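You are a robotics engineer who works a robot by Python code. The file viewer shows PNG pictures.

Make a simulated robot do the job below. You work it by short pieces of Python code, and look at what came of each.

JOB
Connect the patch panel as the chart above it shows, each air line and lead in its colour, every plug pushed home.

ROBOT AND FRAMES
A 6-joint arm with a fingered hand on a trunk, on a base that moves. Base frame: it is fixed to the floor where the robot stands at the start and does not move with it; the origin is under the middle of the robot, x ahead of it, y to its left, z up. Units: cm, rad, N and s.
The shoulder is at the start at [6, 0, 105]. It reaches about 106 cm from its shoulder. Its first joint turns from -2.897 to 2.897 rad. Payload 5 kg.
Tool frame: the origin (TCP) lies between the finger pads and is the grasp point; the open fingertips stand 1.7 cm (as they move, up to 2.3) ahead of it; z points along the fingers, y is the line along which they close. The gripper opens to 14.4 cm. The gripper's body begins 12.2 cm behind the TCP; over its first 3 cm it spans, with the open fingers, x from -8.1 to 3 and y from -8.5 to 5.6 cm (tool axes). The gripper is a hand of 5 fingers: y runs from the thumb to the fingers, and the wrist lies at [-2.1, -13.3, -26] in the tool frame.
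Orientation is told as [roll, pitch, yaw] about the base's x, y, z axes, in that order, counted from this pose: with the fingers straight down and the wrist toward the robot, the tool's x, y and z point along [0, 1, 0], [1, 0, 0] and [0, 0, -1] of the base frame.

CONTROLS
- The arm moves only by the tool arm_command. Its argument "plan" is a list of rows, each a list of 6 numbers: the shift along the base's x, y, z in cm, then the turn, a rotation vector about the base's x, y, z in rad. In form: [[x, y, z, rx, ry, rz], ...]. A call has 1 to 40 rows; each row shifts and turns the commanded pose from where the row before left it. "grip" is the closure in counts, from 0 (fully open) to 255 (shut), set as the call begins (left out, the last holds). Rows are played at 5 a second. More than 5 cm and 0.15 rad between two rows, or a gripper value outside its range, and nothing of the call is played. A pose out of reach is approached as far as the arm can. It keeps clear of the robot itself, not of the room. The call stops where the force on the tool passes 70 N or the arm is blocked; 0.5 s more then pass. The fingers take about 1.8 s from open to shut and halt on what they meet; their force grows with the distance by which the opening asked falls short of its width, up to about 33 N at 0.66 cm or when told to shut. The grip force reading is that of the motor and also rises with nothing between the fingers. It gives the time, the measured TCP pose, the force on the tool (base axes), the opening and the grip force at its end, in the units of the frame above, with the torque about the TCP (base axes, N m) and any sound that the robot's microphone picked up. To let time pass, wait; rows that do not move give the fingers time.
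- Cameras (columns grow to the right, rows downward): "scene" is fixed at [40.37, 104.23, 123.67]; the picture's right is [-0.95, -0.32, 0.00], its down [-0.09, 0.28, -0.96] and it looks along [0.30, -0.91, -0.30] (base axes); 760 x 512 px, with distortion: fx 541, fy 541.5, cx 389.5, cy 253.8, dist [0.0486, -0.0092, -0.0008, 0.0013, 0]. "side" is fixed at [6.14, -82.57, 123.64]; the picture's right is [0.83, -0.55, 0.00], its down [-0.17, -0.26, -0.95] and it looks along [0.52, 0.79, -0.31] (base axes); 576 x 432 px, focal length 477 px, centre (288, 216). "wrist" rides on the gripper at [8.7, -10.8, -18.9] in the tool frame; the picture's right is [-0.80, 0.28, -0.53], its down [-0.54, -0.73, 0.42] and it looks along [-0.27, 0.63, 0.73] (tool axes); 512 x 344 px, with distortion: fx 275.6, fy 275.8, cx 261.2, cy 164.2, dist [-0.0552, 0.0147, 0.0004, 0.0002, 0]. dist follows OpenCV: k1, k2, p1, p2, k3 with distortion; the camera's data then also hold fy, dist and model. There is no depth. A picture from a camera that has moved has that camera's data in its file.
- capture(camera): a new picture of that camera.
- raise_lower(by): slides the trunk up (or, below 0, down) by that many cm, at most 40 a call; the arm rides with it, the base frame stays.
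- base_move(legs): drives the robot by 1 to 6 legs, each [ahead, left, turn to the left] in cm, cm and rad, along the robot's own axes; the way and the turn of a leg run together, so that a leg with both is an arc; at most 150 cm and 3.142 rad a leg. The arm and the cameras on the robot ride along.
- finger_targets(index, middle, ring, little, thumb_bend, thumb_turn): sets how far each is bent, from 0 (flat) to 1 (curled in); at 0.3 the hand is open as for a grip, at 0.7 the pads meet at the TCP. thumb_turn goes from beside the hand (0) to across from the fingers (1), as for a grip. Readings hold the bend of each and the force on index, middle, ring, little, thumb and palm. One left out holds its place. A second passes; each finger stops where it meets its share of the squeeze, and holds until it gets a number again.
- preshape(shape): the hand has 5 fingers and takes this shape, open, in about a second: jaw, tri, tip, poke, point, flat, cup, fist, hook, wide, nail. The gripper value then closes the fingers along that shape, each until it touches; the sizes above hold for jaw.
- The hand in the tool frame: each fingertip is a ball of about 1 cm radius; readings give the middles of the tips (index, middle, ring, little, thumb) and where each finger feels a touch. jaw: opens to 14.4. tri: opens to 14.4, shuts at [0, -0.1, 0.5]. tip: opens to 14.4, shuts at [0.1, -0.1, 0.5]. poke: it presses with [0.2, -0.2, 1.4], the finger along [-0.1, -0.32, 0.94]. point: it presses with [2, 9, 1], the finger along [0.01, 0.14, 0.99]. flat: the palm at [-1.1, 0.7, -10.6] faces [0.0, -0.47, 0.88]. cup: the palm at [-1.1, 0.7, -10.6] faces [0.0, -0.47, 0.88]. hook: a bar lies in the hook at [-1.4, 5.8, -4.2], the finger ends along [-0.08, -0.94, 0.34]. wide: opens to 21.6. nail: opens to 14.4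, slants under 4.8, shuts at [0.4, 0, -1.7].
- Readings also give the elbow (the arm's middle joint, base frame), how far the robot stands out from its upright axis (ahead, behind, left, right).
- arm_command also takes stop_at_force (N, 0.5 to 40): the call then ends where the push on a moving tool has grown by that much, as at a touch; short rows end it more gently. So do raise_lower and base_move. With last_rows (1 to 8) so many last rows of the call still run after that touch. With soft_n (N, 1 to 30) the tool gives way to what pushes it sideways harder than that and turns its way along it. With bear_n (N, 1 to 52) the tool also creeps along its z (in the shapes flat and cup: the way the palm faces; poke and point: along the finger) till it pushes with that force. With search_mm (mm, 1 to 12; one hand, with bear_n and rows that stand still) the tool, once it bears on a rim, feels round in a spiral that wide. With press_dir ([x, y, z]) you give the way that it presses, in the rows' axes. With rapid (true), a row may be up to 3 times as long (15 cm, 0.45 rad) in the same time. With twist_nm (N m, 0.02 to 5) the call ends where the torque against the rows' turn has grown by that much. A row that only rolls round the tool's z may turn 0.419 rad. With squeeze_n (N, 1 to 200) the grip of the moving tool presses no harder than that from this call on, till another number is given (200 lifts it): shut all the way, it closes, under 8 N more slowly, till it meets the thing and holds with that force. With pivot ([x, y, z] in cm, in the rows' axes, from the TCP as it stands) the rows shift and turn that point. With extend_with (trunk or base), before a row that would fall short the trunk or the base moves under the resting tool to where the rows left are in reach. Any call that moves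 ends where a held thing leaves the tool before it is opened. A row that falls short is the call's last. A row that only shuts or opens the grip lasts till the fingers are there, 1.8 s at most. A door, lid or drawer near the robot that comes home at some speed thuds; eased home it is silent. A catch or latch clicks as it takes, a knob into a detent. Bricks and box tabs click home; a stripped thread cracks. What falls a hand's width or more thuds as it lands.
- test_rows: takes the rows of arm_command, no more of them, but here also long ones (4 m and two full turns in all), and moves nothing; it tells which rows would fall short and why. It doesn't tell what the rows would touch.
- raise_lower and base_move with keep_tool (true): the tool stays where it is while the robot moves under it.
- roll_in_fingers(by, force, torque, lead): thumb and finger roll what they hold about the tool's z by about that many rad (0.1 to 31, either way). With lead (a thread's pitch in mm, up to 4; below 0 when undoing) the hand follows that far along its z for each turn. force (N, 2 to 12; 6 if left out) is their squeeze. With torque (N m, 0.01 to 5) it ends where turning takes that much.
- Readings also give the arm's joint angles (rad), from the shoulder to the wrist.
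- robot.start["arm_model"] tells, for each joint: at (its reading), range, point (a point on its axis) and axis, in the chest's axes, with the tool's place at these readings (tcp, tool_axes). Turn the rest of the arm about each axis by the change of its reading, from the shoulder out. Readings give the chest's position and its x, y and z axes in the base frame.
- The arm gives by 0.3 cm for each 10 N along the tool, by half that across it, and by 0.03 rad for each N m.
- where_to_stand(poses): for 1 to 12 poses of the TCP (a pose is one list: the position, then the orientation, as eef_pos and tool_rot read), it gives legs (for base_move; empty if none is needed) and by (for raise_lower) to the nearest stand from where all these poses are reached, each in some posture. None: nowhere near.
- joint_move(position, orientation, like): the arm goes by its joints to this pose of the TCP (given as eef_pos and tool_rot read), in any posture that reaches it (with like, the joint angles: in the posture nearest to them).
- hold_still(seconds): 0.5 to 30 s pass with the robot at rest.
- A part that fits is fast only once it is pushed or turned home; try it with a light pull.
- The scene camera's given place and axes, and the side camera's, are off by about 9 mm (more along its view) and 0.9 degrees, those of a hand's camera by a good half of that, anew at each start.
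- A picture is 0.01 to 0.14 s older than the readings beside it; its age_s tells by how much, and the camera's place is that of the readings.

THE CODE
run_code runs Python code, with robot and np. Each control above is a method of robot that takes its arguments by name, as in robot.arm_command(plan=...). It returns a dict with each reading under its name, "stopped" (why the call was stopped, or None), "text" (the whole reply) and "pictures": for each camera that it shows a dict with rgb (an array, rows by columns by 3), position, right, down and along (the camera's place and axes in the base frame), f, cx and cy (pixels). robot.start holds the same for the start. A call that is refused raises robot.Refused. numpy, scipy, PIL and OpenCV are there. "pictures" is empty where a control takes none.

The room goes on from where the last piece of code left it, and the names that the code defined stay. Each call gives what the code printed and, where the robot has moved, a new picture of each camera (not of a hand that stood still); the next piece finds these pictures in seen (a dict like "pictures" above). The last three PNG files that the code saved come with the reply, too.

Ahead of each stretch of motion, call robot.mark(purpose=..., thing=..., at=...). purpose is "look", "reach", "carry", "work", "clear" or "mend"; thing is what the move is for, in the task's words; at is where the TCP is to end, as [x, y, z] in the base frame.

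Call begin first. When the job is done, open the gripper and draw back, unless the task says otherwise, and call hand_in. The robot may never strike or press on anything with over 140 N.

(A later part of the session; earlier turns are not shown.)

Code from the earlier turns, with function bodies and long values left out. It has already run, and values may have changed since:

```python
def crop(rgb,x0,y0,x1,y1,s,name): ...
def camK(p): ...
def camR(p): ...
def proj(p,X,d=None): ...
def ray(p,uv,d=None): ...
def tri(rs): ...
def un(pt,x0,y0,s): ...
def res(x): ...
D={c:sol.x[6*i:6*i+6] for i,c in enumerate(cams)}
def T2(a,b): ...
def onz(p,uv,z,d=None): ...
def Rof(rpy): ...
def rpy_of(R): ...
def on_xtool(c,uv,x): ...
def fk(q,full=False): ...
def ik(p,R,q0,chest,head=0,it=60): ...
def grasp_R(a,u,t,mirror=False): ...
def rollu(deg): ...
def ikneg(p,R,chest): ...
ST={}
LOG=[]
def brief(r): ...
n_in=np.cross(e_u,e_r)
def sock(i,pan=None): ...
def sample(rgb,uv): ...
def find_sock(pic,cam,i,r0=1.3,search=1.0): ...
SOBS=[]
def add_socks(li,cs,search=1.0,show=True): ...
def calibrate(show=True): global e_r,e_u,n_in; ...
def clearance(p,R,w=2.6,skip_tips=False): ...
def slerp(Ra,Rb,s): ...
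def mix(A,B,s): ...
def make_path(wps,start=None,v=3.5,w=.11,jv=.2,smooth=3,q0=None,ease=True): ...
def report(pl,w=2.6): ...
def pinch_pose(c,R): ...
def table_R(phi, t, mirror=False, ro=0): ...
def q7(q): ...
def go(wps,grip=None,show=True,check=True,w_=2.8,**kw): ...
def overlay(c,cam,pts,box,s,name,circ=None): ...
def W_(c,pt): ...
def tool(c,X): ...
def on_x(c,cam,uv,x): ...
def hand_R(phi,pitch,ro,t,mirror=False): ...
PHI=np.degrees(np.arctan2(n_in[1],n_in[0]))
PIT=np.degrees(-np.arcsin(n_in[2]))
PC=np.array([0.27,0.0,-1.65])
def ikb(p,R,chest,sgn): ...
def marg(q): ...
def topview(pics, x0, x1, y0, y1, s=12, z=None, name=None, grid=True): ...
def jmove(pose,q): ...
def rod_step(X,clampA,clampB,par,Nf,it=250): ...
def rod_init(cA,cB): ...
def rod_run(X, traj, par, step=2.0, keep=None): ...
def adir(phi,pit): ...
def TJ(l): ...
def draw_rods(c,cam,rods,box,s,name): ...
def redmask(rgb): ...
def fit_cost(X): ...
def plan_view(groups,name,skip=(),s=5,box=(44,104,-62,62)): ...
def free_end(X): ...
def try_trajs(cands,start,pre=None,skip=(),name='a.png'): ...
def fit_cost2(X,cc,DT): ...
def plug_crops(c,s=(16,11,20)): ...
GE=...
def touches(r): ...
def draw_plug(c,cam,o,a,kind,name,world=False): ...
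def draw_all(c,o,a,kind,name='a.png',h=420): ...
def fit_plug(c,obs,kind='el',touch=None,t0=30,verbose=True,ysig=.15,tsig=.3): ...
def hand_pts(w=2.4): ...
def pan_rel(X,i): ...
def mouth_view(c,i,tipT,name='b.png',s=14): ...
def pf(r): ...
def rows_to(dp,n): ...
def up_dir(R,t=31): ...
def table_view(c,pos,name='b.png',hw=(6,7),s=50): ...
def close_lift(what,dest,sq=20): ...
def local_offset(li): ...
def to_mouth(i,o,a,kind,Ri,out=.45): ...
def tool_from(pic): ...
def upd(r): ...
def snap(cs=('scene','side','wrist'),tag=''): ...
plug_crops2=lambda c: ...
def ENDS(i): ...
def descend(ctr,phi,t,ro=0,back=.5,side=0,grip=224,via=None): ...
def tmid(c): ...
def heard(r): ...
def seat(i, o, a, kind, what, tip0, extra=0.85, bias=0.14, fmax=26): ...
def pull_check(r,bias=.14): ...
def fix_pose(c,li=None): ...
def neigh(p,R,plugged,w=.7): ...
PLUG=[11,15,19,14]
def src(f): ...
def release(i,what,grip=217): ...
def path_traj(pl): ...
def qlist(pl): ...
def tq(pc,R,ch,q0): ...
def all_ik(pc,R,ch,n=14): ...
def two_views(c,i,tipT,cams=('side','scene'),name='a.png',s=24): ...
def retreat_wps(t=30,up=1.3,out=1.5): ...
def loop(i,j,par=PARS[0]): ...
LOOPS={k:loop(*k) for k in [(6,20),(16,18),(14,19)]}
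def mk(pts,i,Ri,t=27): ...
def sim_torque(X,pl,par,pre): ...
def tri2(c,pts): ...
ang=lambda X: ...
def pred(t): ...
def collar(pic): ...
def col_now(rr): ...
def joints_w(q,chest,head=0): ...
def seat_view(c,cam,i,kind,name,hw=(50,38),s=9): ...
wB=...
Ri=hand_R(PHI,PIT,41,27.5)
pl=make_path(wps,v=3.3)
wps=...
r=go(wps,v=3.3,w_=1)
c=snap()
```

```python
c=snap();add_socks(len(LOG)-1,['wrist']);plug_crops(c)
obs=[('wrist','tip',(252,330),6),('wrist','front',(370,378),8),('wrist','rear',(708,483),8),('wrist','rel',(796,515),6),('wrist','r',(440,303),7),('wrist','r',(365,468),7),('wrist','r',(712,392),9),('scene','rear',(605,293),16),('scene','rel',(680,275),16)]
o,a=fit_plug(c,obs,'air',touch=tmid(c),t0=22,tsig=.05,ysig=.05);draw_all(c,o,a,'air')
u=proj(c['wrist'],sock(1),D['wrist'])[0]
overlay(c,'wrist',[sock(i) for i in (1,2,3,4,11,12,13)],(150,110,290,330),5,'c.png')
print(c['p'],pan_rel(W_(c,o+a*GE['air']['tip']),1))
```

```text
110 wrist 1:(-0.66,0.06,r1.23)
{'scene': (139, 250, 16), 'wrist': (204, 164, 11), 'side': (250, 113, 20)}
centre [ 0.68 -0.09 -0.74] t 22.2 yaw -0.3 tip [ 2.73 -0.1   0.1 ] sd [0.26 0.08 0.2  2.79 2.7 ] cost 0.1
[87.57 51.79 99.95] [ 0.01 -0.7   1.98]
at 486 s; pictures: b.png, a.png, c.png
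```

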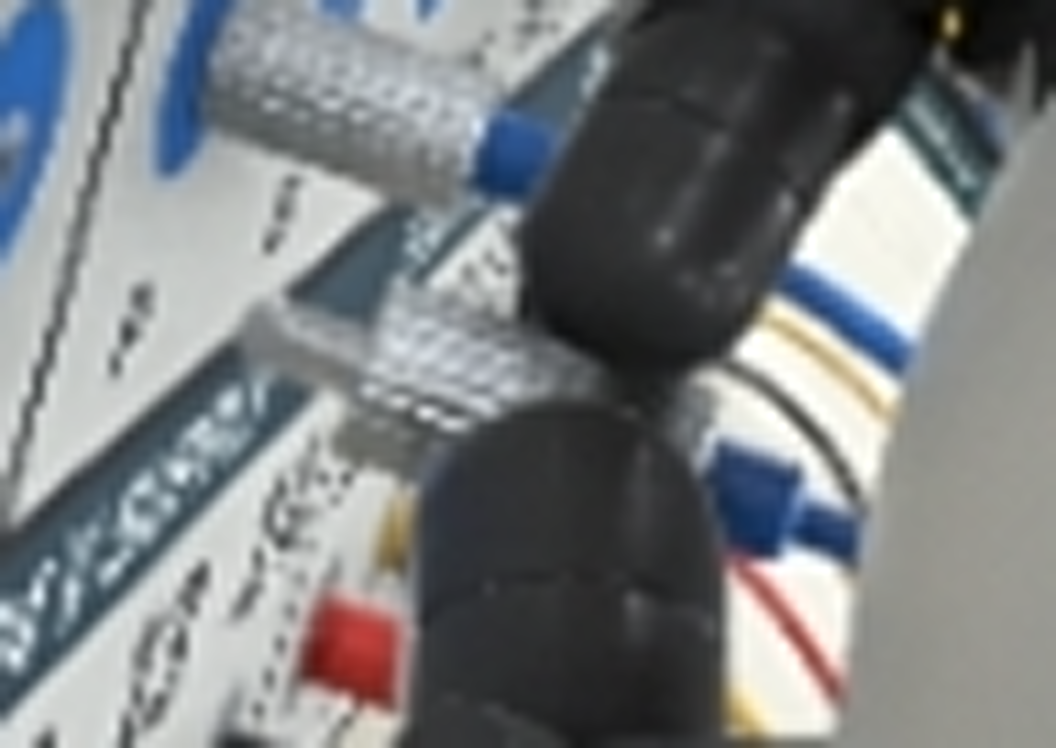

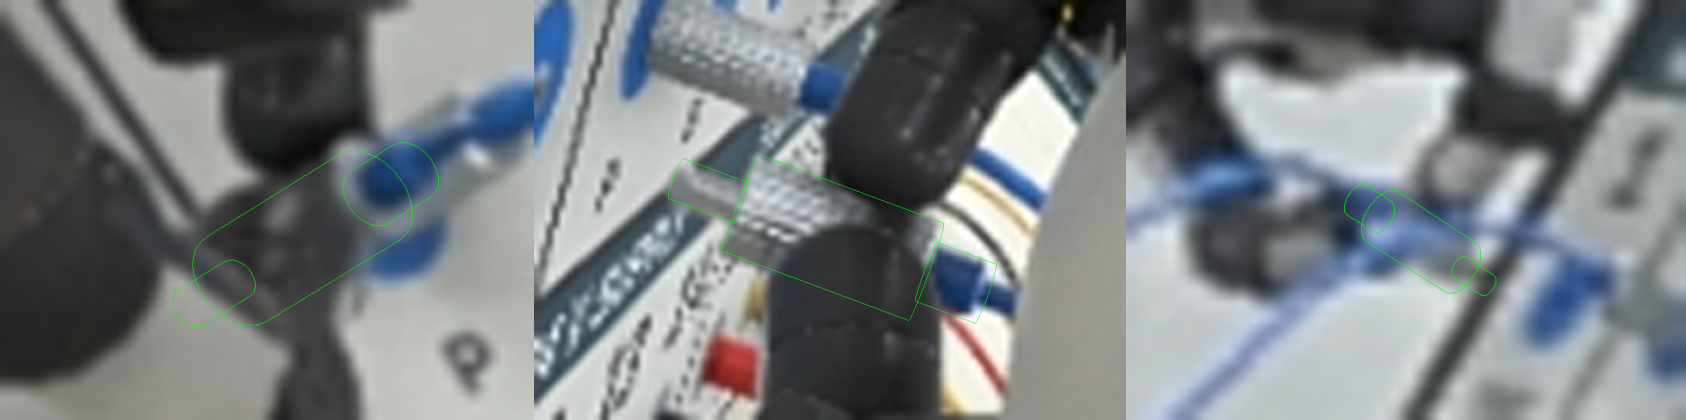

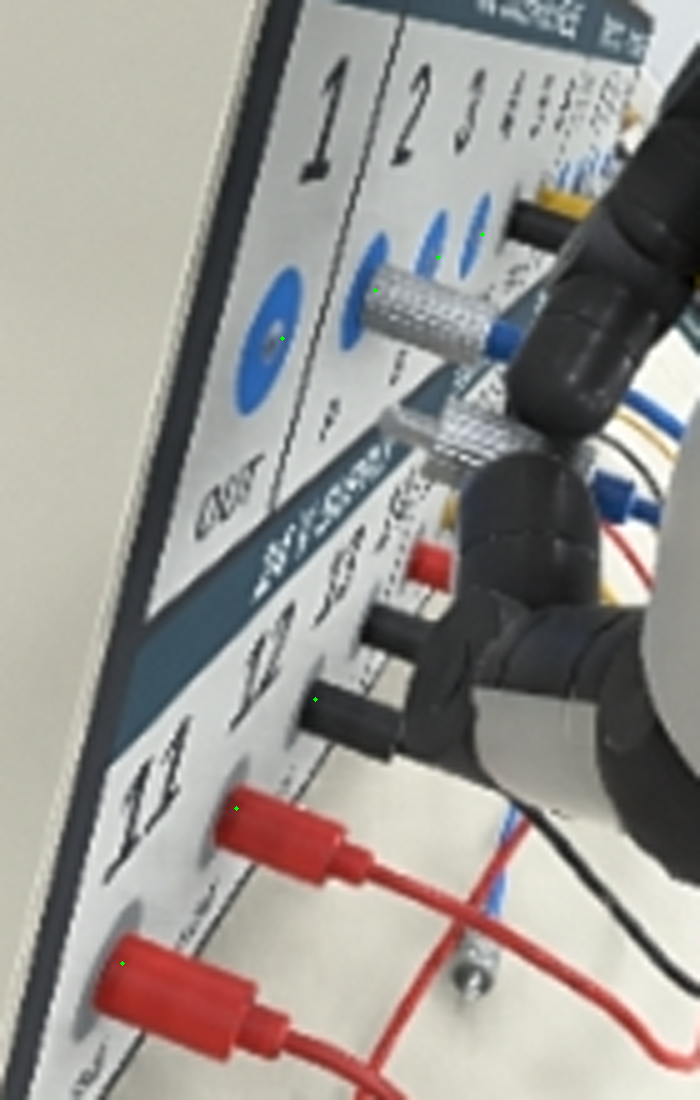

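```python
li=len(LOG)-1
for i,pt in ((2,(364,292)),(4,(475,236)),(11,(108,971)),(12,(224,812))):
    SOBS.append((li,'wrist',i,un(pt,150,110,5)))
fix_pose(c)
o,a=fit_plug(c,obs,'air',touch=tmid(c),t0=22,tsig=.05,ysig=.05);draw_all(c,o,a,'air')
overlay(c,'wrist',[sock(i) for i in (1,2,3,4,11,12,13)],(150,110,290,330),5,'c.png')
print(c['p'],pan_rel(W_(c,o+a*GE['air']['tip']),1))
print(clearance(sock(1)-GE['air']['front']*n_in-Ri@o,Ri,.7,True),neigh(sock(1)-GE['air']['front']*n_in-Ri@o,Ri,PLUG,.7),neigh(sock(1)-GE['air']['front']*n_in-Ri@o,Ri,PLUG,2))
```

```text
pose fix [0.19 0.08 0.15] [-0.03  0.04 -0.01] cost 3.4 n 5
centre [ 0.68 -0.09 -0.74] t 22.2 yaw -0.3 tip [ 2.74 -0.1   0.1 ] sd [0.26 0.08 0.2  2.79 2.7 ] cost 0.1
[ 87.48  51.61 100.11] [ 0.2  -0.62  2.12]
(array([15.19,  0.91,  2.92]), (np.int64(12), np.int64(2), np.int64(6))) [] []
at 486 s; pictures: a.png, c.png
```

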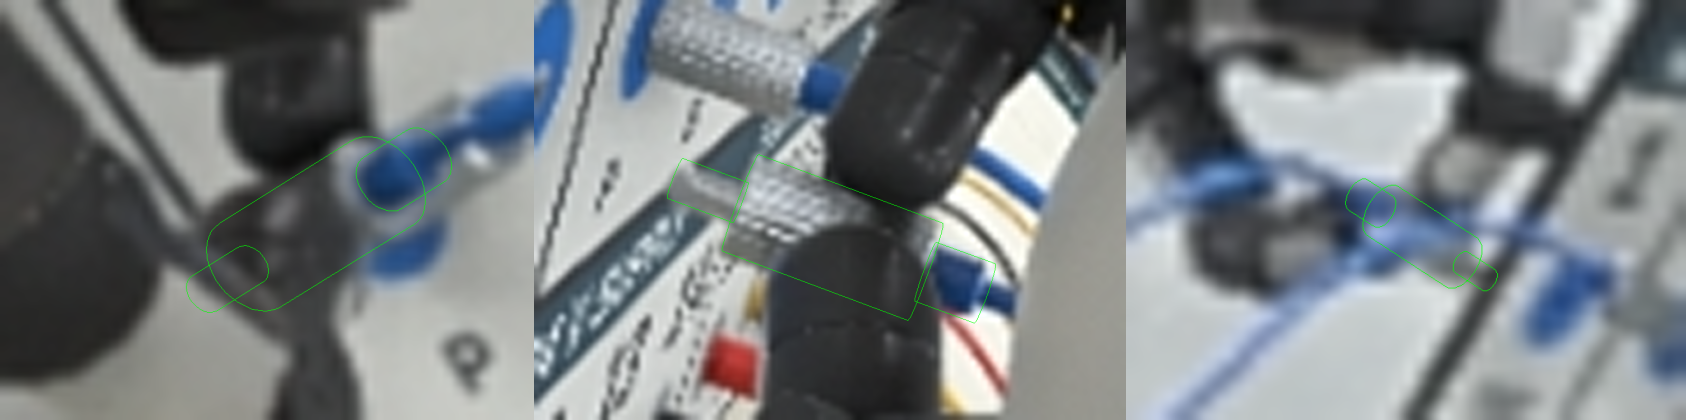

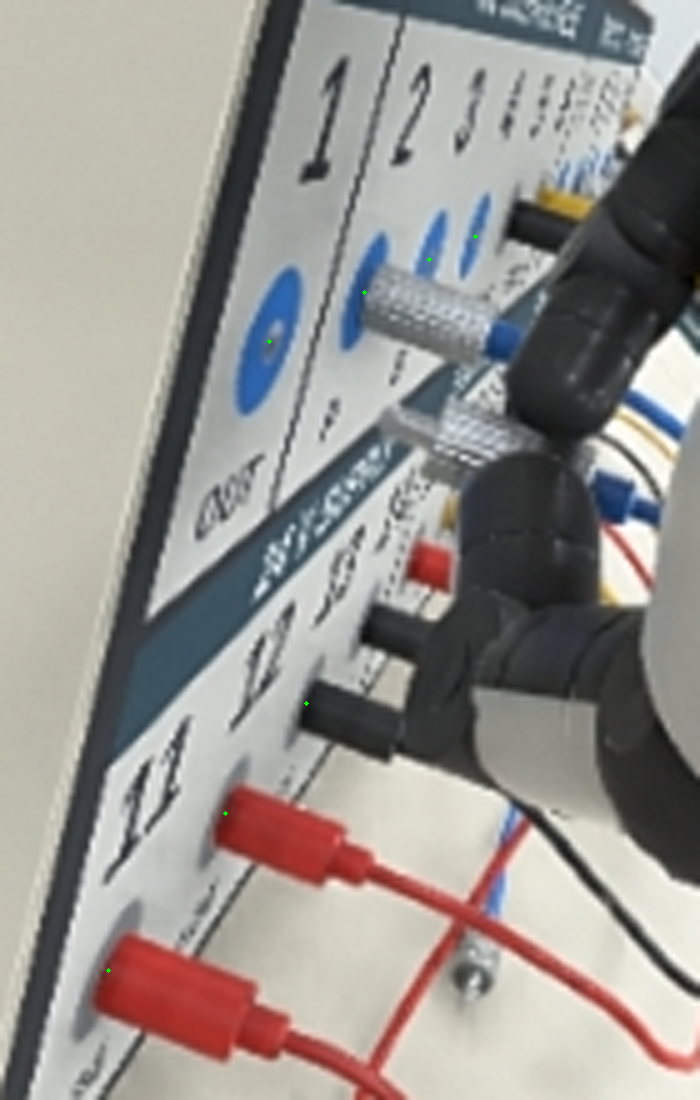

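```python
Ri=hand_R(PHI,PIT,41,26.5)
c,tipT=to_mouth(1,o,a,'air',Ri,out=.5)
add_socks(len(LOG)-1,['wrist'])
```

```text
home clearance (array([15.19,  0.89,  2.79]), (np.int64(12), np.int64(2), np.int64(9))) misalign 4.2
tip [-0.18  0.03  0.42] None [0.6, 0.1, -0.6]
(200, 166, 12)
111 wrist
at 487 s; pictures: scene, wrist, side, b.png
```

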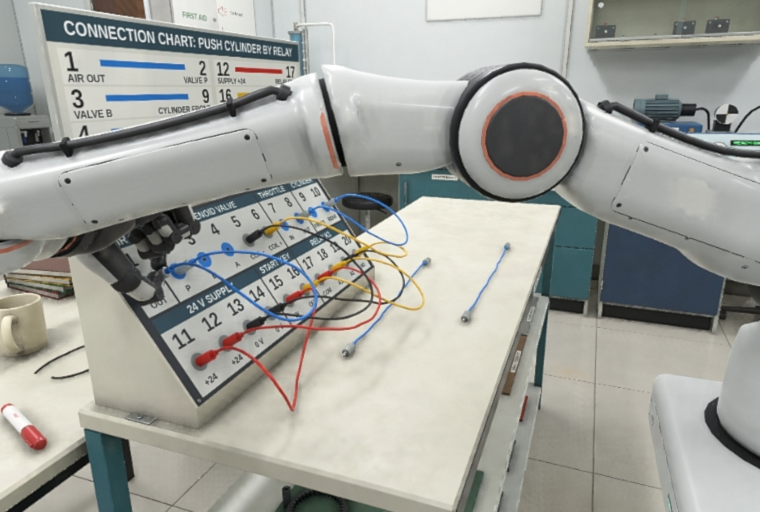

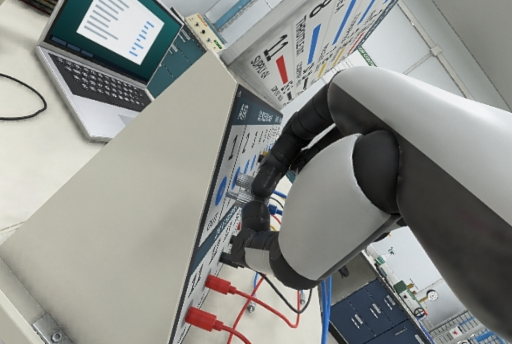

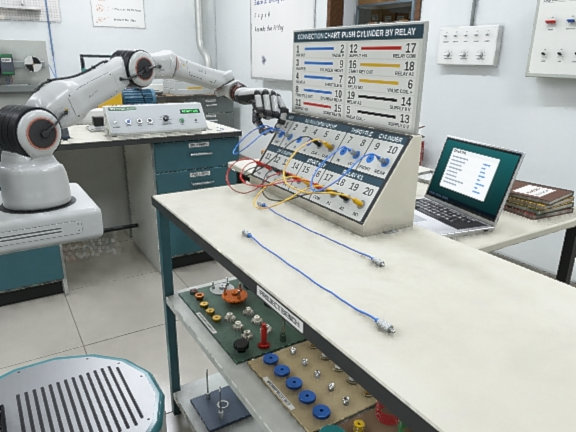

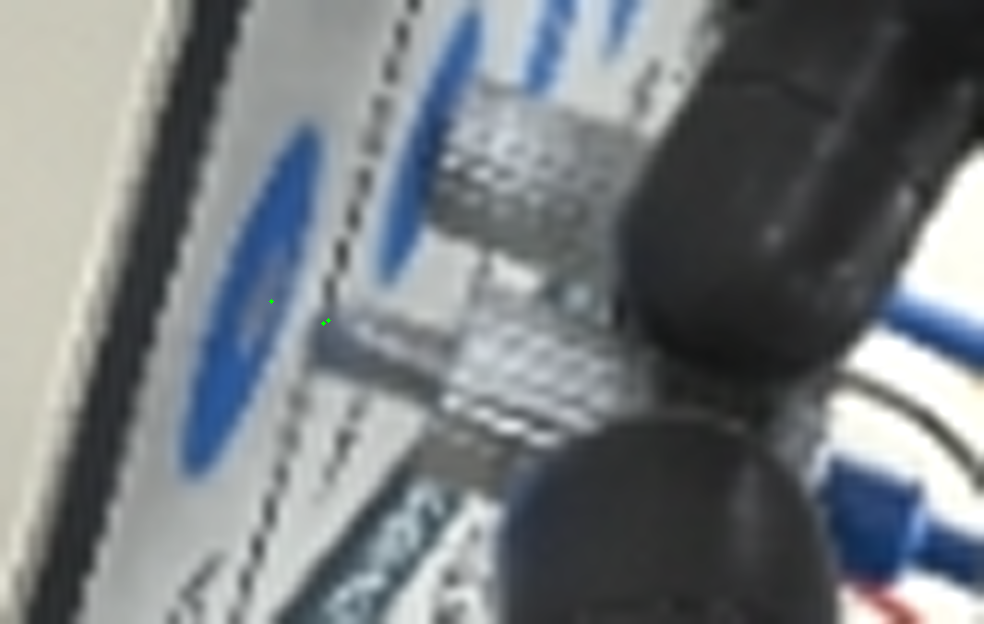

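```python
ok,r=seat(1,o,a,'air',"blue air line",[0,-.08,.52],extra=.8)
if ok:r=pull_check(r)
c=snap();mouth_view(c,1,tipT,s=12)
```

```text
entered: tip [-0.12  0.22 -0.38] F [ 0.89 -0.91  3.73] None
t 491.3 p [90.77, 52.05, 98.78] rot [-0.279, -0.566, -1.141] F [-16.5, -0.9, 7.5] w 0.31 ff [31.3, 0.0, 0.0, 0.0, 31.1, 0.1] stop None
   > mean force: [-15.94, -1.4, 7.75]
   > touch: [[0.12, 0.63, -0.83], -, -, -, [-0.03, -0.76, -0.96]]
   > joints allow a turn about the tool's z of: [0.0, -2.269]
   > heard: snap
centre [-0.17  0.17  0.75] F [ 1.79 -2.78 17.47]
pull [-1.02  1.04 -3.94] []
(200, 166, 12)
at 493 s; pictures: scene, wrist, side, b.png
```

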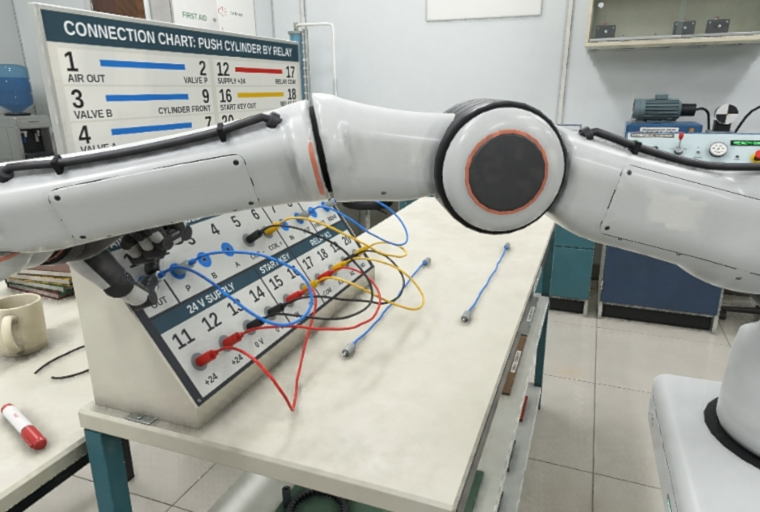

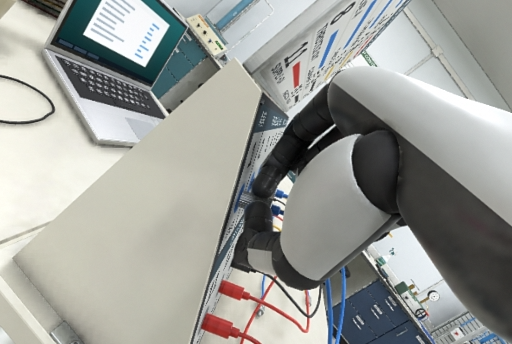

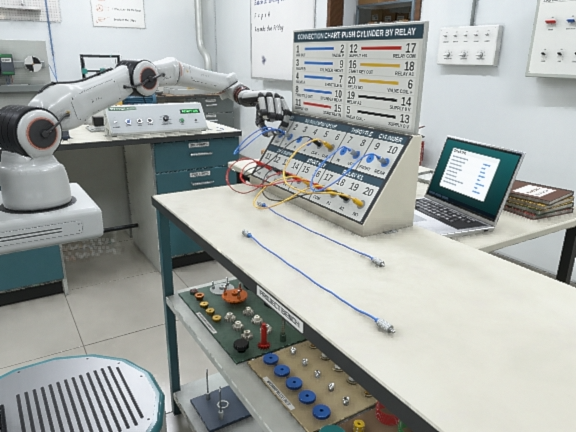

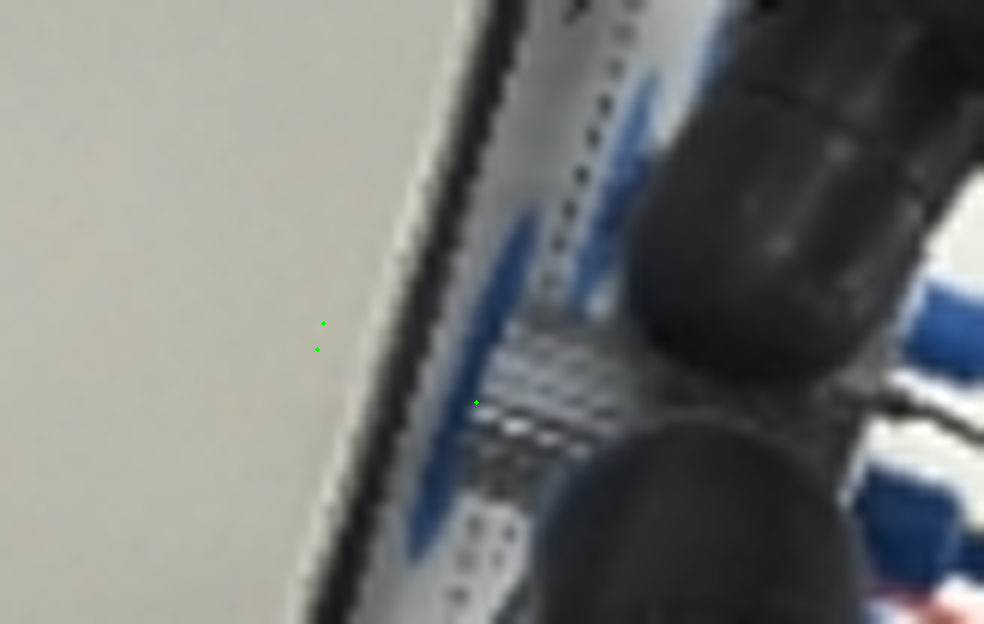

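```python
PLUG.append(1)
c=snap()
topview([(c['scene'],'scene'),(c['side'],'side')],46,84,-45,45,s=15,z=82.7,name='a.png')
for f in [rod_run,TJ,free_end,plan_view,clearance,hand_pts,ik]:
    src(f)
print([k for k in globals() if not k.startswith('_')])
```

```text
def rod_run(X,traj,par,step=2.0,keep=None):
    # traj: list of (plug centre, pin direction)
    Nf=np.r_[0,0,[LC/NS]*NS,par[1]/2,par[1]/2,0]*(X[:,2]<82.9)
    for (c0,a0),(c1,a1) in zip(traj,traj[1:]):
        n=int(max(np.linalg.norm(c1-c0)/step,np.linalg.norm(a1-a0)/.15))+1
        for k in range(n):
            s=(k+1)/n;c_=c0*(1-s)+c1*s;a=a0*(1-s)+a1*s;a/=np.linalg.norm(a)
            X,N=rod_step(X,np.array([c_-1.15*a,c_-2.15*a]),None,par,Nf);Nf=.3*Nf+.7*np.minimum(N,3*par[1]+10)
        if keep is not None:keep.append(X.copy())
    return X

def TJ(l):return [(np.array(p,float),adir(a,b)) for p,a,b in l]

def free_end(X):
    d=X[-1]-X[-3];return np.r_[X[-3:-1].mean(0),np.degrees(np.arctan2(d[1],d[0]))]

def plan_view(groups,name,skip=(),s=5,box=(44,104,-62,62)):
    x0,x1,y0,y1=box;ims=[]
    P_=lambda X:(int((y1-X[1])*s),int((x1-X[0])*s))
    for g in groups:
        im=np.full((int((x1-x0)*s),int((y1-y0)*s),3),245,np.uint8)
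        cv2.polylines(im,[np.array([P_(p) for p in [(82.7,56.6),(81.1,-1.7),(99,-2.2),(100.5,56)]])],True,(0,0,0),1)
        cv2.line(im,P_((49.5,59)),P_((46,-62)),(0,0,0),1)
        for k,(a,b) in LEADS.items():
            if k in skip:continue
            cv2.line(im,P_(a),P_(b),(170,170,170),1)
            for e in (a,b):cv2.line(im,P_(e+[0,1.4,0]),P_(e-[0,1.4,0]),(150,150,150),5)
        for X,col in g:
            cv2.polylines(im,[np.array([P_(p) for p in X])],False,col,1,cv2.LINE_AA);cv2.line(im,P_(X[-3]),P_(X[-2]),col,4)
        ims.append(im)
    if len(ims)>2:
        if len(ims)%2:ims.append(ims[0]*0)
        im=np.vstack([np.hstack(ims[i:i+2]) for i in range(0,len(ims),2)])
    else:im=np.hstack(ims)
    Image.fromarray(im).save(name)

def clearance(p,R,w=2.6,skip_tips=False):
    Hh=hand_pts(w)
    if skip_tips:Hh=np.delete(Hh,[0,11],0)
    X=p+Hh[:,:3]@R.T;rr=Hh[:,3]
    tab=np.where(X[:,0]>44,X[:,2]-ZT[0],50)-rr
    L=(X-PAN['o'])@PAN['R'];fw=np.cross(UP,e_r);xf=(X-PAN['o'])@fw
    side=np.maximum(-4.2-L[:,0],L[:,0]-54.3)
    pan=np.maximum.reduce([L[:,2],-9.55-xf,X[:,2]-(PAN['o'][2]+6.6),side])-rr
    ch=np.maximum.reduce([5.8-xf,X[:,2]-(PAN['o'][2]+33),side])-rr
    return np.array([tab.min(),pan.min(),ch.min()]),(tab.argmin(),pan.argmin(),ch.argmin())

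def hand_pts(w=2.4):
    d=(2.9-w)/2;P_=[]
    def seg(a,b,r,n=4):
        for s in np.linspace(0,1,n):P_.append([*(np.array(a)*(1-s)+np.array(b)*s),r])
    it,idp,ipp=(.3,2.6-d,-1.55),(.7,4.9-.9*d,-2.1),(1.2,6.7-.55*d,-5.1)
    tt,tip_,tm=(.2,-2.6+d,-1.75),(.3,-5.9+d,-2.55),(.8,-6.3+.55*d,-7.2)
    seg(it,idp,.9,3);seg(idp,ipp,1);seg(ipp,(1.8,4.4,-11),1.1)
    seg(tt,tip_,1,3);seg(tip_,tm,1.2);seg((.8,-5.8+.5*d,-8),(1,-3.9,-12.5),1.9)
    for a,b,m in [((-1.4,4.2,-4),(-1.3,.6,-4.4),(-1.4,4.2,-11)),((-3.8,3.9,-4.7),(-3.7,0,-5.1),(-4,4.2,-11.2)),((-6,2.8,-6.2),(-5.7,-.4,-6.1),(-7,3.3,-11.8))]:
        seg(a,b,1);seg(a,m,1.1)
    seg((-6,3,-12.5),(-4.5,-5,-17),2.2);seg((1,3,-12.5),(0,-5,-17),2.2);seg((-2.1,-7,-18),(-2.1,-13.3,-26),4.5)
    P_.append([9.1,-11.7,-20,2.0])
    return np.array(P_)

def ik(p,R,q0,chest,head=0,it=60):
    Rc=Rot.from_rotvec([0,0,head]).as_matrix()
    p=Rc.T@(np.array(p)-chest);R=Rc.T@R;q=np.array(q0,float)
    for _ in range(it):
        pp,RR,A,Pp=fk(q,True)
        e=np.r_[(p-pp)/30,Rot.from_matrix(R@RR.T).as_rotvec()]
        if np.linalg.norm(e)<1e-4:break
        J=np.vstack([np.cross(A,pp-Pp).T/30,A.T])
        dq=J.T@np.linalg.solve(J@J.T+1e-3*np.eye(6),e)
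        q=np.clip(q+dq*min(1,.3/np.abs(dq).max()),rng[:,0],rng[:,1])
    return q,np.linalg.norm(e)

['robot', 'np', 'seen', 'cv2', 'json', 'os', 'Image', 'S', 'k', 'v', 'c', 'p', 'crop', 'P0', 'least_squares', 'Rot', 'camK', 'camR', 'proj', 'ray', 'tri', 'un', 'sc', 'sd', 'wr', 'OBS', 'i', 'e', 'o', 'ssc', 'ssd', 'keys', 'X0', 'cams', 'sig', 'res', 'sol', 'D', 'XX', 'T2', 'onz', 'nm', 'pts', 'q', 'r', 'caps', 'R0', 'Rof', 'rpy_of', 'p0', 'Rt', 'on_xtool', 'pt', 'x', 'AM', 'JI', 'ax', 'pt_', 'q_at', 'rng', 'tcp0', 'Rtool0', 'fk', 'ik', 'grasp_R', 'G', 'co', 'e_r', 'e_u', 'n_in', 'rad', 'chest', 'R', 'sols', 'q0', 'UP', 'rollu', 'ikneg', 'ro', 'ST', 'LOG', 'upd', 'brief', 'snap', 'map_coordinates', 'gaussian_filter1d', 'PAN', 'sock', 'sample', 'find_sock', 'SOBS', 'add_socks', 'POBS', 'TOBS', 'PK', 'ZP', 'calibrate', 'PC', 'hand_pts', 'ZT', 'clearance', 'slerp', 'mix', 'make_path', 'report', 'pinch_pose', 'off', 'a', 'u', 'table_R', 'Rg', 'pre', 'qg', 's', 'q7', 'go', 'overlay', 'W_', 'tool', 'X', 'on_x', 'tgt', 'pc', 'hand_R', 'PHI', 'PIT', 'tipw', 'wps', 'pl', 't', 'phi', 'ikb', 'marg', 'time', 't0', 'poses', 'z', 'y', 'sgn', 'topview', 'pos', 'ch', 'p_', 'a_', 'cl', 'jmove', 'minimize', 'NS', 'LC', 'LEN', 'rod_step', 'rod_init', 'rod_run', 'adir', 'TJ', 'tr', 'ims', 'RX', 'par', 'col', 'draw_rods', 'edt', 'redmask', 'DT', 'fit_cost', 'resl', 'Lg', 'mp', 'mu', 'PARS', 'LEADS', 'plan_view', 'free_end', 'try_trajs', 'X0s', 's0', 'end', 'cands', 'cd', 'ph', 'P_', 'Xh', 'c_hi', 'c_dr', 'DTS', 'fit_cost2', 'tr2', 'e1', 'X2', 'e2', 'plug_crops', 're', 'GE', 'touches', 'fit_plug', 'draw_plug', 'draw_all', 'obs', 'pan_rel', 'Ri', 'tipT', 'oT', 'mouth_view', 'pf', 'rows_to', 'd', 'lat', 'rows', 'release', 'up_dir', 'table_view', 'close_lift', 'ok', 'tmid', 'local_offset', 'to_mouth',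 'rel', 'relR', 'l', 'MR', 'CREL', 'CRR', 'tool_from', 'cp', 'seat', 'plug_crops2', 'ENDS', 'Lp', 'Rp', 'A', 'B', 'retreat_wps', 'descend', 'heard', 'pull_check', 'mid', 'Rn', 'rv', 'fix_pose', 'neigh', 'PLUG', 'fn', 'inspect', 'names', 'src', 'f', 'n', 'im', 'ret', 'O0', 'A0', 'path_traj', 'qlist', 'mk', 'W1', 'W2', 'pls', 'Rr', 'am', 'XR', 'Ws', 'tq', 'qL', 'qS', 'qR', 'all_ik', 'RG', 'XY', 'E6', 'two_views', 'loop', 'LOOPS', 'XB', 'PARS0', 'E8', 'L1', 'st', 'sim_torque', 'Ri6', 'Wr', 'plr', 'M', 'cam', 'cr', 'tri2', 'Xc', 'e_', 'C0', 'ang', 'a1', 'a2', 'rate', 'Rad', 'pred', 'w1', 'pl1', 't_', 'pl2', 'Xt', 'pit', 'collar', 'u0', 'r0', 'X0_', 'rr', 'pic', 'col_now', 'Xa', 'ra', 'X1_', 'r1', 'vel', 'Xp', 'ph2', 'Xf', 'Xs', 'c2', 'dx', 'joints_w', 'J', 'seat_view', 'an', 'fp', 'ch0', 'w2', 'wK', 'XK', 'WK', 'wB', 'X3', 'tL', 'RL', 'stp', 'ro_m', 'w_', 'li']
at 493 s; pictures: a.png
```

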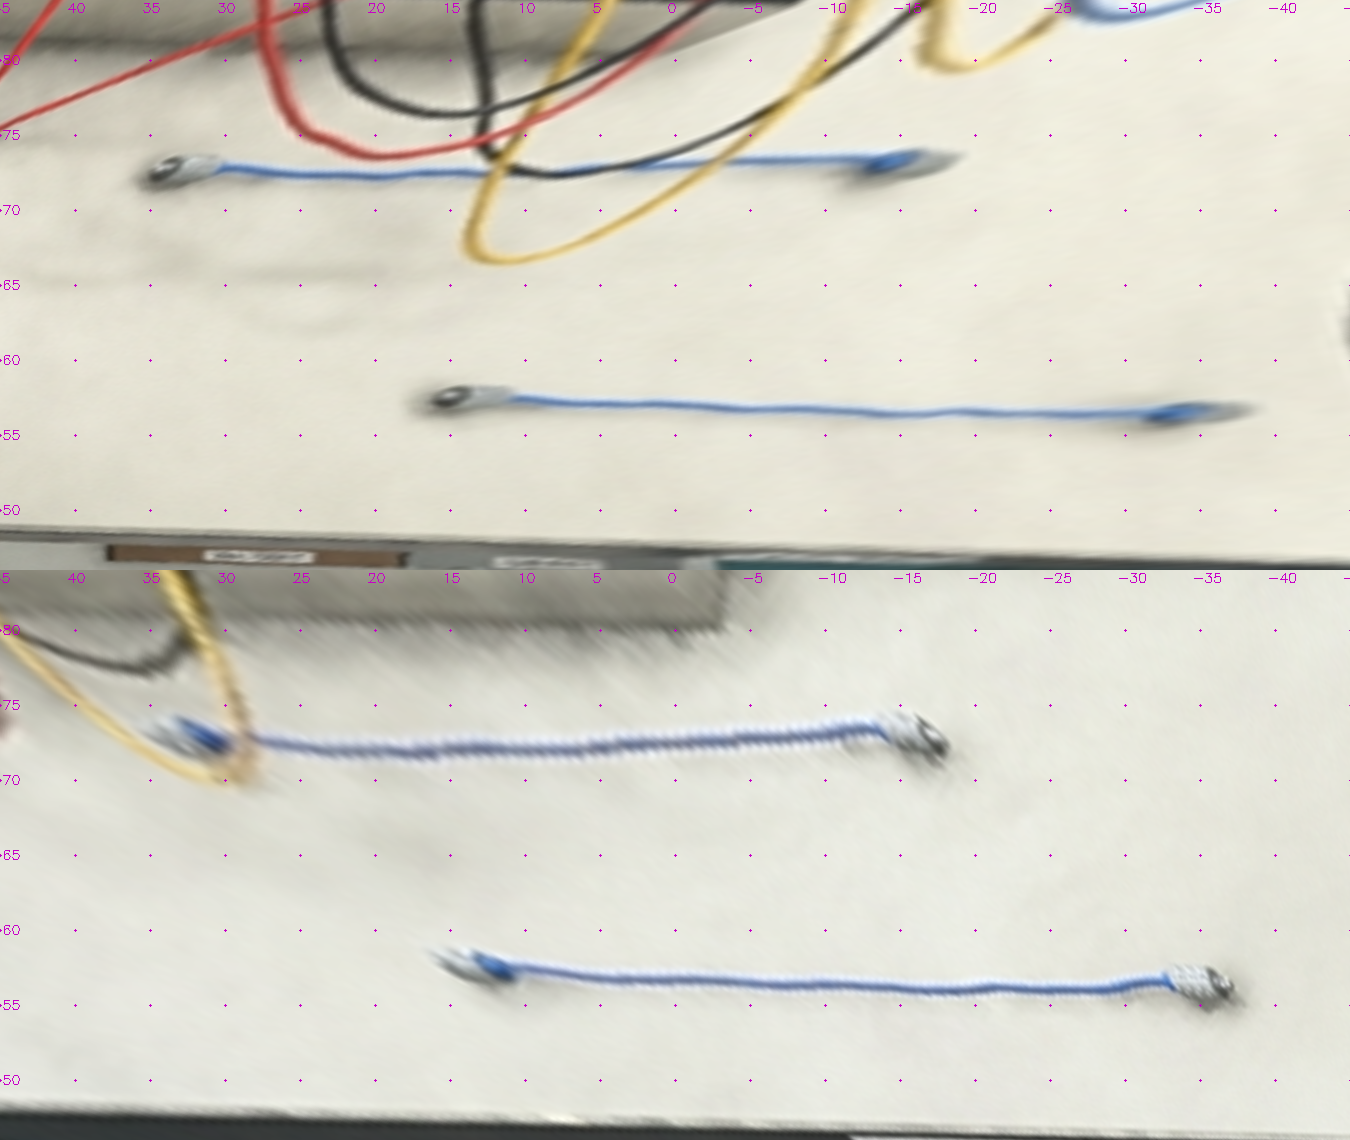

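```python
np.set_printoptions(precision=2,suppress=True,linewidth=170)
print([ (np.round(p+R@PC,1)) for p,R in wB] if isinstance(wB[0],tuple) else wB)
print(type(LOOPS), LOOPS.keys() if isinstance(LOOPS,dict) else len(LOOPS)); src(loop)
for ch in ([10.9,45.3,106],[10.9,27,106],[12.4,27,106],[12.4,27,100]):
    print('chest',ch)
    for nm,pc_,R_ in [('B4R',(56.5,-34.6,83.3),table_R(-90,26.5,ro=0)),('B4L',(57.7,13.2,83.3),table_R(90,26.5,ro=-3)),('B4L110',(58,13.2,83.3),table_R(110,26.5,ro=-3)),('B1R',(73,-15.5,83.3),table_R(-90,26.5)),('fr',(66,-10,83.3),table_R(-90,26.5))]+[('s%d'%i,sock(i)-1.6*n_in,hand_R(PHI,PIT,ro_,26.5)) for i,ro_ in ((4,41),(7,56),(9,56),(3,56))]:
        print('  ',nm,[q for q in all_ik(np.array(pc_),R_,ch,20)])
```

```text
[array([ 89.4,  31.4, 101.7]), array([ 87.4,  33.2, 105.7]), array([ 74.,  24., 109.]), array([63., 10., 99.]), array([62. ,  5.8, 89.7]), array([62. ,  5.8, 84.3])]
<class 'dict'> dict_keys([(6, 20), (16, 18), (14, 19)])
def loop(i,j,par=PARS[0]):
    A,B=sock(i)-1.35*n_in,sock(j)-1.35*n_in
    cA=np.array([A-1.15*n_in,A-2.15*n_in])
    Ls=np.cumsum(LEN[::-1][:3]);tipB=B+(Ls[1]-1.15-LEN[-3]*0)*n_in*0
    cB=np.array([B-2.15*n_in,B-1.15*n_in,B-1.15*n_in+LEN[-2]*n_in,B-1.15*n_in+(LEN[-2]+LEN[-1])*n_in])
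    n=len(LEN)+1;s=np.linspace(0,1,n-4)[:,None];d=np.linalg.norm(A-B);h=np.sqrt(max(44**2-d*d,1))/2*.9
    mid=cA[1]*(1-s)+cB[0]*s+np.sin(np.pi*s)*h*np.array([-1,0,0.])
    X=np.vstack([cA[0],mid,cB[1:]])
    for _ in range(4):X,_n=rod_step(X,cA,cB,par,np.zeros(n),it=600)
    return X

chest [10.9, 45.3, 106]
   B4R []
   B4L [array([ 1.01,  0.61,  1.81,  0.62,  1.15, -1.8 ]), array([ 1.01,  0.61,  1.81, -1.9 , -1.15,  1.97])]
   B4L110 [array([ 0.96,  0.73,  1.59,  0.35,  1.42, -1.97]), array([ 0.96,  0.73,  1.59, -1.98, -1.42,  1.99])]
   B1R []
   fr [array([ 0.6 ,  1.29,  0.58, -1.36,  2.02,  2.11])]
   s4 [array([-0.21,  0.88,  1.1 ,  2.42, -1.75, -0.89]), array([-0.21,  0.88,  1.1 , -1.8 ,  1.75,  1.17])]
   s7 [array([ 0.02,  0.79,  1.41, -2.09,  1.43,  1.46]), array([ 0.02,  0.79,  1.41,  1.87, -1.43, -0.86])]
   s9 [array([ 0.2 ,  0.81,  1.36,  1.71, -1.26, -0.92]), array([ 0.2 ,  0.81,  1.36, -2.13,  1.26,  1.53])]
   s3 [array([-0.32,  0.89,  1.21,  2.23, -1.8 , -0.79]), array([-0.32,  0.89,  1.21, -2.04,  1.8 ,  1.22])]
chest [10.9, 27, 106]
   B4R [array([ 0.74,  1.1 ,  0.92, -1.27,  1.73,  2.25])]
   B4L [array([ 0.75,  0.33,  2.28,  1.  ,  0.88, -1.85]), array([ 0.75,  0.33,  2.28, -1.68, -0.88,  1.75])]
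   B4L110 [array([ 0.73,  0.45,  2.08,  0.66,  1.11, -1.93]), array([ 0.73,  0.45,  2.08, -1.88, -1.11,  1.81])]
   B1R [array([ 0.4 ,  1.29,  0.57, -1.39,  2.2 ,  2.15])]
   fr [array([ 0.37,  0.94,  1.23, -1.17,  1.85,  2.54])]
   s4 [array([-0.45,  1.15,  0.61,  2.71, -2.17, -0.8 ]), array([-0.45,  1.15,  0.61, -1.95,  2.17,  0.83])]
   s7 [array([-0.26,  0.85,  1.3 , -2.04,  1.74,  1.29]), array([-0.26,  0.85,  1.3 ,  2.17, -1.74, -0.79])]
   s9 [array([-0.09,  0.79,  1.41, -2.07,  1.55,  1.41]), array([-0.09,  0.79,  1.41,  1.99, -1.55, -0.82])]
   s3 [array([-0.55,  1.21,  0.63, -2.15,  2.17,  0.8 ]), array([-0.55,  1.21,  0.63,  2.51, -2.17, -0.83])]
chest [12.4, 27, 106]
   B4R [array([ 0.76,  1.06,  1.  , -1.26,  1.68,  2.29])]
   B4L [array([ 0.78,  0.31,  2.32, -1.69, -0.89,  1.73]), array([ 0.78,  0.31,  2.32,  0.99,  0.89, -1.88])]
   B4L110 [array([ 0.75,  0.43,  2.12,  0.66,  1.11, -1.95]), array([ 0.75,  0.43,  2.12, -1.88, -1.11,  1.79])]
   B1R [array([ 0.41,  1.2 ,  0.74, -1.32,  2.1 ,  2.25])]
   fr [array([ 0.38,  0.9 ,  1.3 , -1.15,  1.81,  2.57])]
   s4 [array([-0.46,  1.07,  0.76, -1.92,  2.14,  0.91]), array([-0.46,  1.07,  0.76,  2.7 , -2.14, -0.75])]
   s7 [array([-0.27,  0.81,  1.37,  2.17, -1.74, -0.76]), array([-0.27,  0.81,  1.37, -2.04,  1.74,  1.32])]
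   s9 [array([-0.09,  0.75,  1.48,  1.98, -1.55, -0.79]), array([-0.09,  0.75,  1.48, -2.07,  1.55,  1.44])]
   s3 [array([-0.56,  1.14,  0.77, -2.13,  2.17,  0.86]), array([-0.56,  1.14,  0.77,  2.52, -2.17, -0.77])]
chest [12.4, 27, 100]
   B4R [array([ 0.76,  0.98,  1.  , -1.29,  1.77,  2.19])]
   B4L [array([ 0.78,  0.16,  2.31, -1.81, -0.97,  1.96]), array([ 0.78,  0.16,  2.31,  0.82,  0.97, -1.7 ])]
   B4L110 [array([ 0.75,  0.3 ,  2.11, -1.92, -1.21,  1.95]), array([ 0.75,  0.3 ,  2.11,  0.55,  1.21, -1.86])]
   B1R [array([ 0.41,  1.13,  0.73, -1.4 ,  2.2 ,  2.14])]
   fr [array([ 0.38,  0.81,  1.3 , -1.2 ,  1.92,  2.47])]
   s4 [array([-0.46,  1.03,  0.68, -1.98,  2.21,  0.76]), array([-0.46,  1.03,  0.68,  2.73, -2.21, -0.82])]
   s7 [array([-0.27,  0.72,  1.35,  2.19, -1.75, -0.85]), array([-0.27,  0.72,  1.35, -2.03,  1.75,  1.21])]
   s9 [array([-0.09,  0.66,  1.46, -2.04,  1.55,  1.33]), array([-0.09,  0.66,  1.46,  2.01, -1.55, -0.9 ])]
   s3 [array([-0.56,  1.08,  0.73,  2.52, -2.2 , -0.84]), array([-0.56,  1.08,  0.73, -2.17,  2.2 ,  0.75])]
at 493 s; pictures: none, as the robot has not moved
```

```python
oa=np.array([.66,-.1,-.8])
for i,extra in ((7,[]),(4,[7]),(9,[7,4]),(3,[7,4,9])):
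    for ro in (20,30,41,48,52,56,62,70):
      for t in (26.5,28):
        R_=hand_R(PHI,PIT,ro,t);p_=sock(i)-(GE['air']['front']-.4)*n_in-R_@oa
        cl,ix=clearance(p_,R_,.5,True)
        print(i,ro,t,cl[1:],[int(x) for x in ix[1:]],neigh(p_,R_,PLUG+extra,.5),'| open',neigh(p_,R_,PLUG+extra,2.))
      if i in (9,3) and ro<48: pass
    print()
```

```text
7 20 26.5 [ 0.44 -3.7 ] [2, 56] [(6, (-1.07, 14))] | open [(6, (-1.2, 14)), (8, (1.46, 3))]
7 20 28 [ 0.47 -3.23] [2, 56] [(6, (-1.06, 14))] | open [(6, (-1.2, 14)), (8, (1.45, 3))]
7 30 26.5 [ 0.44 -1.76] [2, 56] [(6, (-1.2, 15))] | open [(6, (-1.19, 15))]
7 30 28 [ 0.47 -1.3 ] [2, 56] [(6, (-1.2, 15))] | open [(6, (-1.18, 15))]
7 41 26.5 [-0.12  0.62] [56, 56] [(6, (-0.85, 15)), (5, (1.17, 18))] | open [(6, (-0.35, 15)), (5, (0.84, 18))]
7 41 28 [0.42 1.08] [56, 56] [(6, (-0.81, 15)), (5, (1.26, 18))] | open [(6, (-0.33, 15)), (5, (0.91, 18))]
7 48 26.5 [-0.12  2.23] [56, 56] [(6, (-0.27, 16)), (5, (0.75, 18))] | open [(6, (0.2, 16)), (5, (0.47, 18))]
7 48 28 [0.43 2.51] [56, 6] [(6, (-0.21, 16)), (5, (0.77, 19))] | open [(6, (0.24, 16)), (5, (0.53, 19))]
7 52 26.5 [-0.12  2.38] [56, 6] [(6, (-0.02, 16)), (5, (0.31, 19))] | open [(6, (0.48, 16)), (5, (0.08, 19))]
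7 52 28 [0.43 2.48] [56, 6] [(6, (0.04, 16)), (5, (0.35, 19))] | open [(6, (0.51, 16)), (5, (0.13, 19))]
7 56 26.5 [-0.11  2.37] [56, 6] [(6, (0.3, 16)), (5, (-0.06, 20))] | open [(6, (0.77, 18)), (5, (-0.18, 20))]
7 56 28 [0.44 2.47] [56, 6] [(6, (0.34, 16)), (5, (-0.01, 20))] | open [(6, (0.76, 18)), (5, (-0.13, 20))]
7 62 26.5 [-0.11  2.39] [56, 6] [(6, (0.69, 18)), (5, (-0.88, 20)), (2, (1.33, 58))] | open [(6, (1.0, 18)), (5, (-0.99, 20)), (2, (1.33, 58))]
7 62 28 [0.44 2.48] [56, 6] [(6, (0.69, 18)), (5, (-0.75, 20)), (2, (1.37, 58))] | open [(6, (1.01, 18)), (5, (-0.84, 20)), (2, (1.37, 58))]
7 70 26.5 [-0.1   2.48] [56, 6] [(6, (1.15, 18)), (5, (-1.09, 21))] | open [(6, (1.47, 18)), (5, (-1.09, 21))]
7 70 28 [0.45 2.58] [56, 6] [(6, (1.18, 18)), (5, (-0.82, 21))] | open [(5, (-0.82, 21))]

4 20 26.5 [ 0.44 -3.7 ] [2, 56] [] | open [(5, (1.46, 3))]
4 20 28 [ 0.47 -3.23] [2, 56] [] | open [(5, (1.45, 3))]
4 30 26.5 [ 0.44 -1.76] [2, 56] [] | open []
4 30 28 [ 0.47 -1.3 ] [2, 56] [] | open []
4 41 26.5 [-0.12  0.62] [56, 56] [(2, (1.17, 18))] | open [(2, (0.84, 18))]
4 41 28 [0.42 1.08] [56, 56] [(2, (1.26, 18))] | open [(2, (0.91, 18))]
4 48 26.5 [0.35 2.23] [56, 56] [(2, (0.75, 18))] | open [(2, (0.47, 18))]
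4 48 28 [0.43 2.51] [56, 6] [(2, (0.77, 19))] | open [(2, (0.53, 19))]
4 52 26.5 [0.44 2.38] [2, 6] [(2, (0.31, 19))] | open [(2, (0.08, 19))]
4 52 28 [0.47 2.48] [2, 6] [(2, (0.35, 19))] | open [(2, (0.13, 19))]
4 56 26.5 [0.44 2.37] [2, 6] [(2, (-0.06, 20))] | open [(2, (-0.18, 20))]
4 56 28 [0.47 2.47] [2, 6] [(2, (-0.01, 20))] | open [(2, (-0.13, 20))]
4 62 26.5 [0.44 2.39] [2, 6] [(2, (-0.88, 20))] | open [(2, (-0.99, 20))]
4 62 28 [0.47 2.48] [2, 6] [(2, (-0.75, 20))] | open [(2, (-0.84, 20))]
4 70 26.5 [0.44 2.48] [2, 6] [(2, (-1.09, 21))] | open [(2, (-1.09, 21))]
4 70 28 [0.47 2.58] [2, 6] [(2, (-0.82, 21))] | open [(2, (-0.82, 21))]

9 20 26.5 [ 0.44 -3.7 ] [2, 56] [(8, (-1.07, 14))] | open [(8, (-1.2, 14)), (10, (1.46, 3))]
9 20 28 [ 0.47 -3.23] [2, 56] [(8, (-1.06, 14))] | open [(8, (-1.2, 14)), (10, (1.45, 3))]
9 30 26.5 [ 0.44 -1.76] [2, 56] [(8, (-1.2, 15))] | open [(8, (-1.19, 15))]
9 30 28 [ 0.47 -1.3 ] [2, 56] [(8, (-1.2, 15))] | open [(8, (-1.18, 15))]
9 41 26.5 [-0.12  0.62] [56, 56] [(8, (-0.85, 15)), (7, (1.17, 18))] | open [(8, (-0.35, 15)), (7, (0.84, 18))]
9 41 28 [0.42 1.08] [56, 56] [(8, (-0.81, 15)), (7, (1.26, 18))] | open [(8, (-0.33, 15)), (7, (0.91, 18))]
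9 48 26.5 [-0.12  2.23] [56, 56] [(8, (-0.27, 16)), (7, (0.75, 18))] | open [(8, (0.2, 16)), (7, (0.47, 18))]
9 48 28 [0.43 2.51] [56, 6] [(8, (-0.21, 16)), (7, (0.77, 19))] | open [(8, (0.24, 16)), (7, (0.53, 19))]
9 52 26.5 [-0.12  2.38] [56, 6] [(8, (-0.02, 16)), (5, (1.29, 58)), (7, (0.31, 19))] | open [(8, (0.48, 16)), (5, (1.29, 58)), (7, (0.08, 19))]
9 52 28 [0.43 2.48] [56, 6] [(8, (0.04, 16)), (5, (1.26, 58)), (7, (0.35, 19))] | open [(8, (0.51, 16)), (5, (1.26, 58)), (7, (0.13, 19))]
9 56 26.5 [-0.11  2.37] [56, 6] [(8, (0.3, 16)), (5, (-0.11, 58)), (7, (-0.06, 20))] | open [(8, (0.77, 18)), (5, (-0.11, 58)), (7, (-0.18, 20))]
9 56 28 [0.44 2.47] [56, 6] [(8, (0.34, 16)), (5, (-0.14, 58)), (7, (-0.01, 20))] | open [(8, (0.76, 18)), (5, (-0.14, 58)), (7, (-0.13, 20))]
9 62 26.5 [-0.11  2.39] [56, 6] [(8, (0.69, 18)), (5, (-1.08, 58)), (7, (-0.88, 20)), (4, (1.33, 58))] | open [(8, (1.0, 18)), (5, (-1.08, 58)), (7, (-0.99, 20)), (4, (1.33, 58))]
9 62 28 [0.44 2.48] [56, 6] [(8, (0.69, 18)), (5, (-1.1, 58)), (7, (-0.75, 20)), (4, (1.37, 58))] | open [(8, (1.01, 18)), (5, (-1.1, 58)), (7, (-0.84, 20)), (4, (1.37, 58))]
9 70 26.5 [-0.1   2.48] [56, 6] [(8, (1.15, 18)), (5, (1.23, 58)), (7, (-1.09, 21))] | open [(8, (1.47, 18)), (5, (1.23, 58)), (7, (-1.09, 21))]
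9 70 28 [0.45 2.58] [56, 6] [(8, (1.18, 18)), (5, (1.23, 58)), (7, (-0.82, 21))] | open [(5, (1.23, 58)), (7, (-0.82, 21))]

3 20 26.5 [0.44 0.67] [2, 56] [(2, (-1.07, 14))] | open [(2, (-1.2, 14)), (4, (1.46, 3))]
3 20 28 [0.47 0.66] [2, 56] [(2, (-1.06, 14))] | open [(2, (-1.2, 14)), (4, (1.45, 3))]
3 30 26.5 [0.44 2.17] [2, 48] [(2, (-1.2, 15))] | open [(2, (-1.19, 15))]
3 30 28 [0.47 2.46] [2, 48] [(2, (-1.2, 15))] | open [(2, (-1.18, 15))]
3 41 26.5 [0.44 2.44] [2, 9] [(2, (-0.85, 15)), (1, (1.17, 18))] | open [(2, (-0.35, 15)), (1, (0.84, 18))]
3 41 28 [0.47 2.62] [2, 6] [(2, (-0.81, 15)), (1, (1.26, 18))] | open [(2, (-0.33, 15)), (1, (0.91, 18))]
3 48 26.5 [0.44 2.41] [2, 6] [(2, (-0.27, 16)), (1, (0.75, 18))] | open [(2, (0.2, 16)), (1, (0.47, 18))]
3 48 28 [0.47 2.51] [2, 6] [(2, (-0.21, 16)), (1, (0.77, 19))] | open [(2, (0.24, 16)), (1, (0.53, 19))]
3 52 26.5 [0.44 2.38] [2, 6] [(2, (-0.02, 16)), (1, (0.31, 19))] | open [(2, (0.48, 16)), (1, (0.08, 19))]
3 52 28 [0.47 2.48] [2, 6] [(2, (0.04, 16)), (1, (0.35, 19))] | open [(2, (0.51, 16)), (1, (0.13, 19))]
3 56 26.5 [0.44 2.37] [2, 6] [(2, (0.3, 16)), (1, (-0.06, 20))] | open [(2, (0.77, 18)), (1, (-0.18, 20))]
3 56 28 [0.47 2.47] [2, 6] [(2, (0.34, 16)), (1, (-0.01, 20))] | open [(2, (0.76, 18)), (1, (-0.13, 20))]
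3 62 26.5 [0.44 2.39] [2, 6] [(2, (0.69, 18)), (1, (-0.88, 20))] | open [(2, (1.0, 18)), (1, (-0.99, 20))]
3 62 28 [0.47 2.48] [2, 6] [(2, (0.69, 18)), (1, (-0.75, 20))] | open [(2, (1.01, 18)), (1, (-0.84, 20))]
3 70 26.5 [0.44 2.48] [2, 6] [(2, (1.15, 18)), (1, (-1.09, 21))] | open [(2, (1.47, 18)), (1, (-1.09, 21))]
3 70 28 [0.47 2.58] [2, 6] [(2, (1.18, 18)), (1, (-0.82, 21))] | open [(1, (-0.82, 21))]
at 493 s; pictures: none, as the robot has not moved
```

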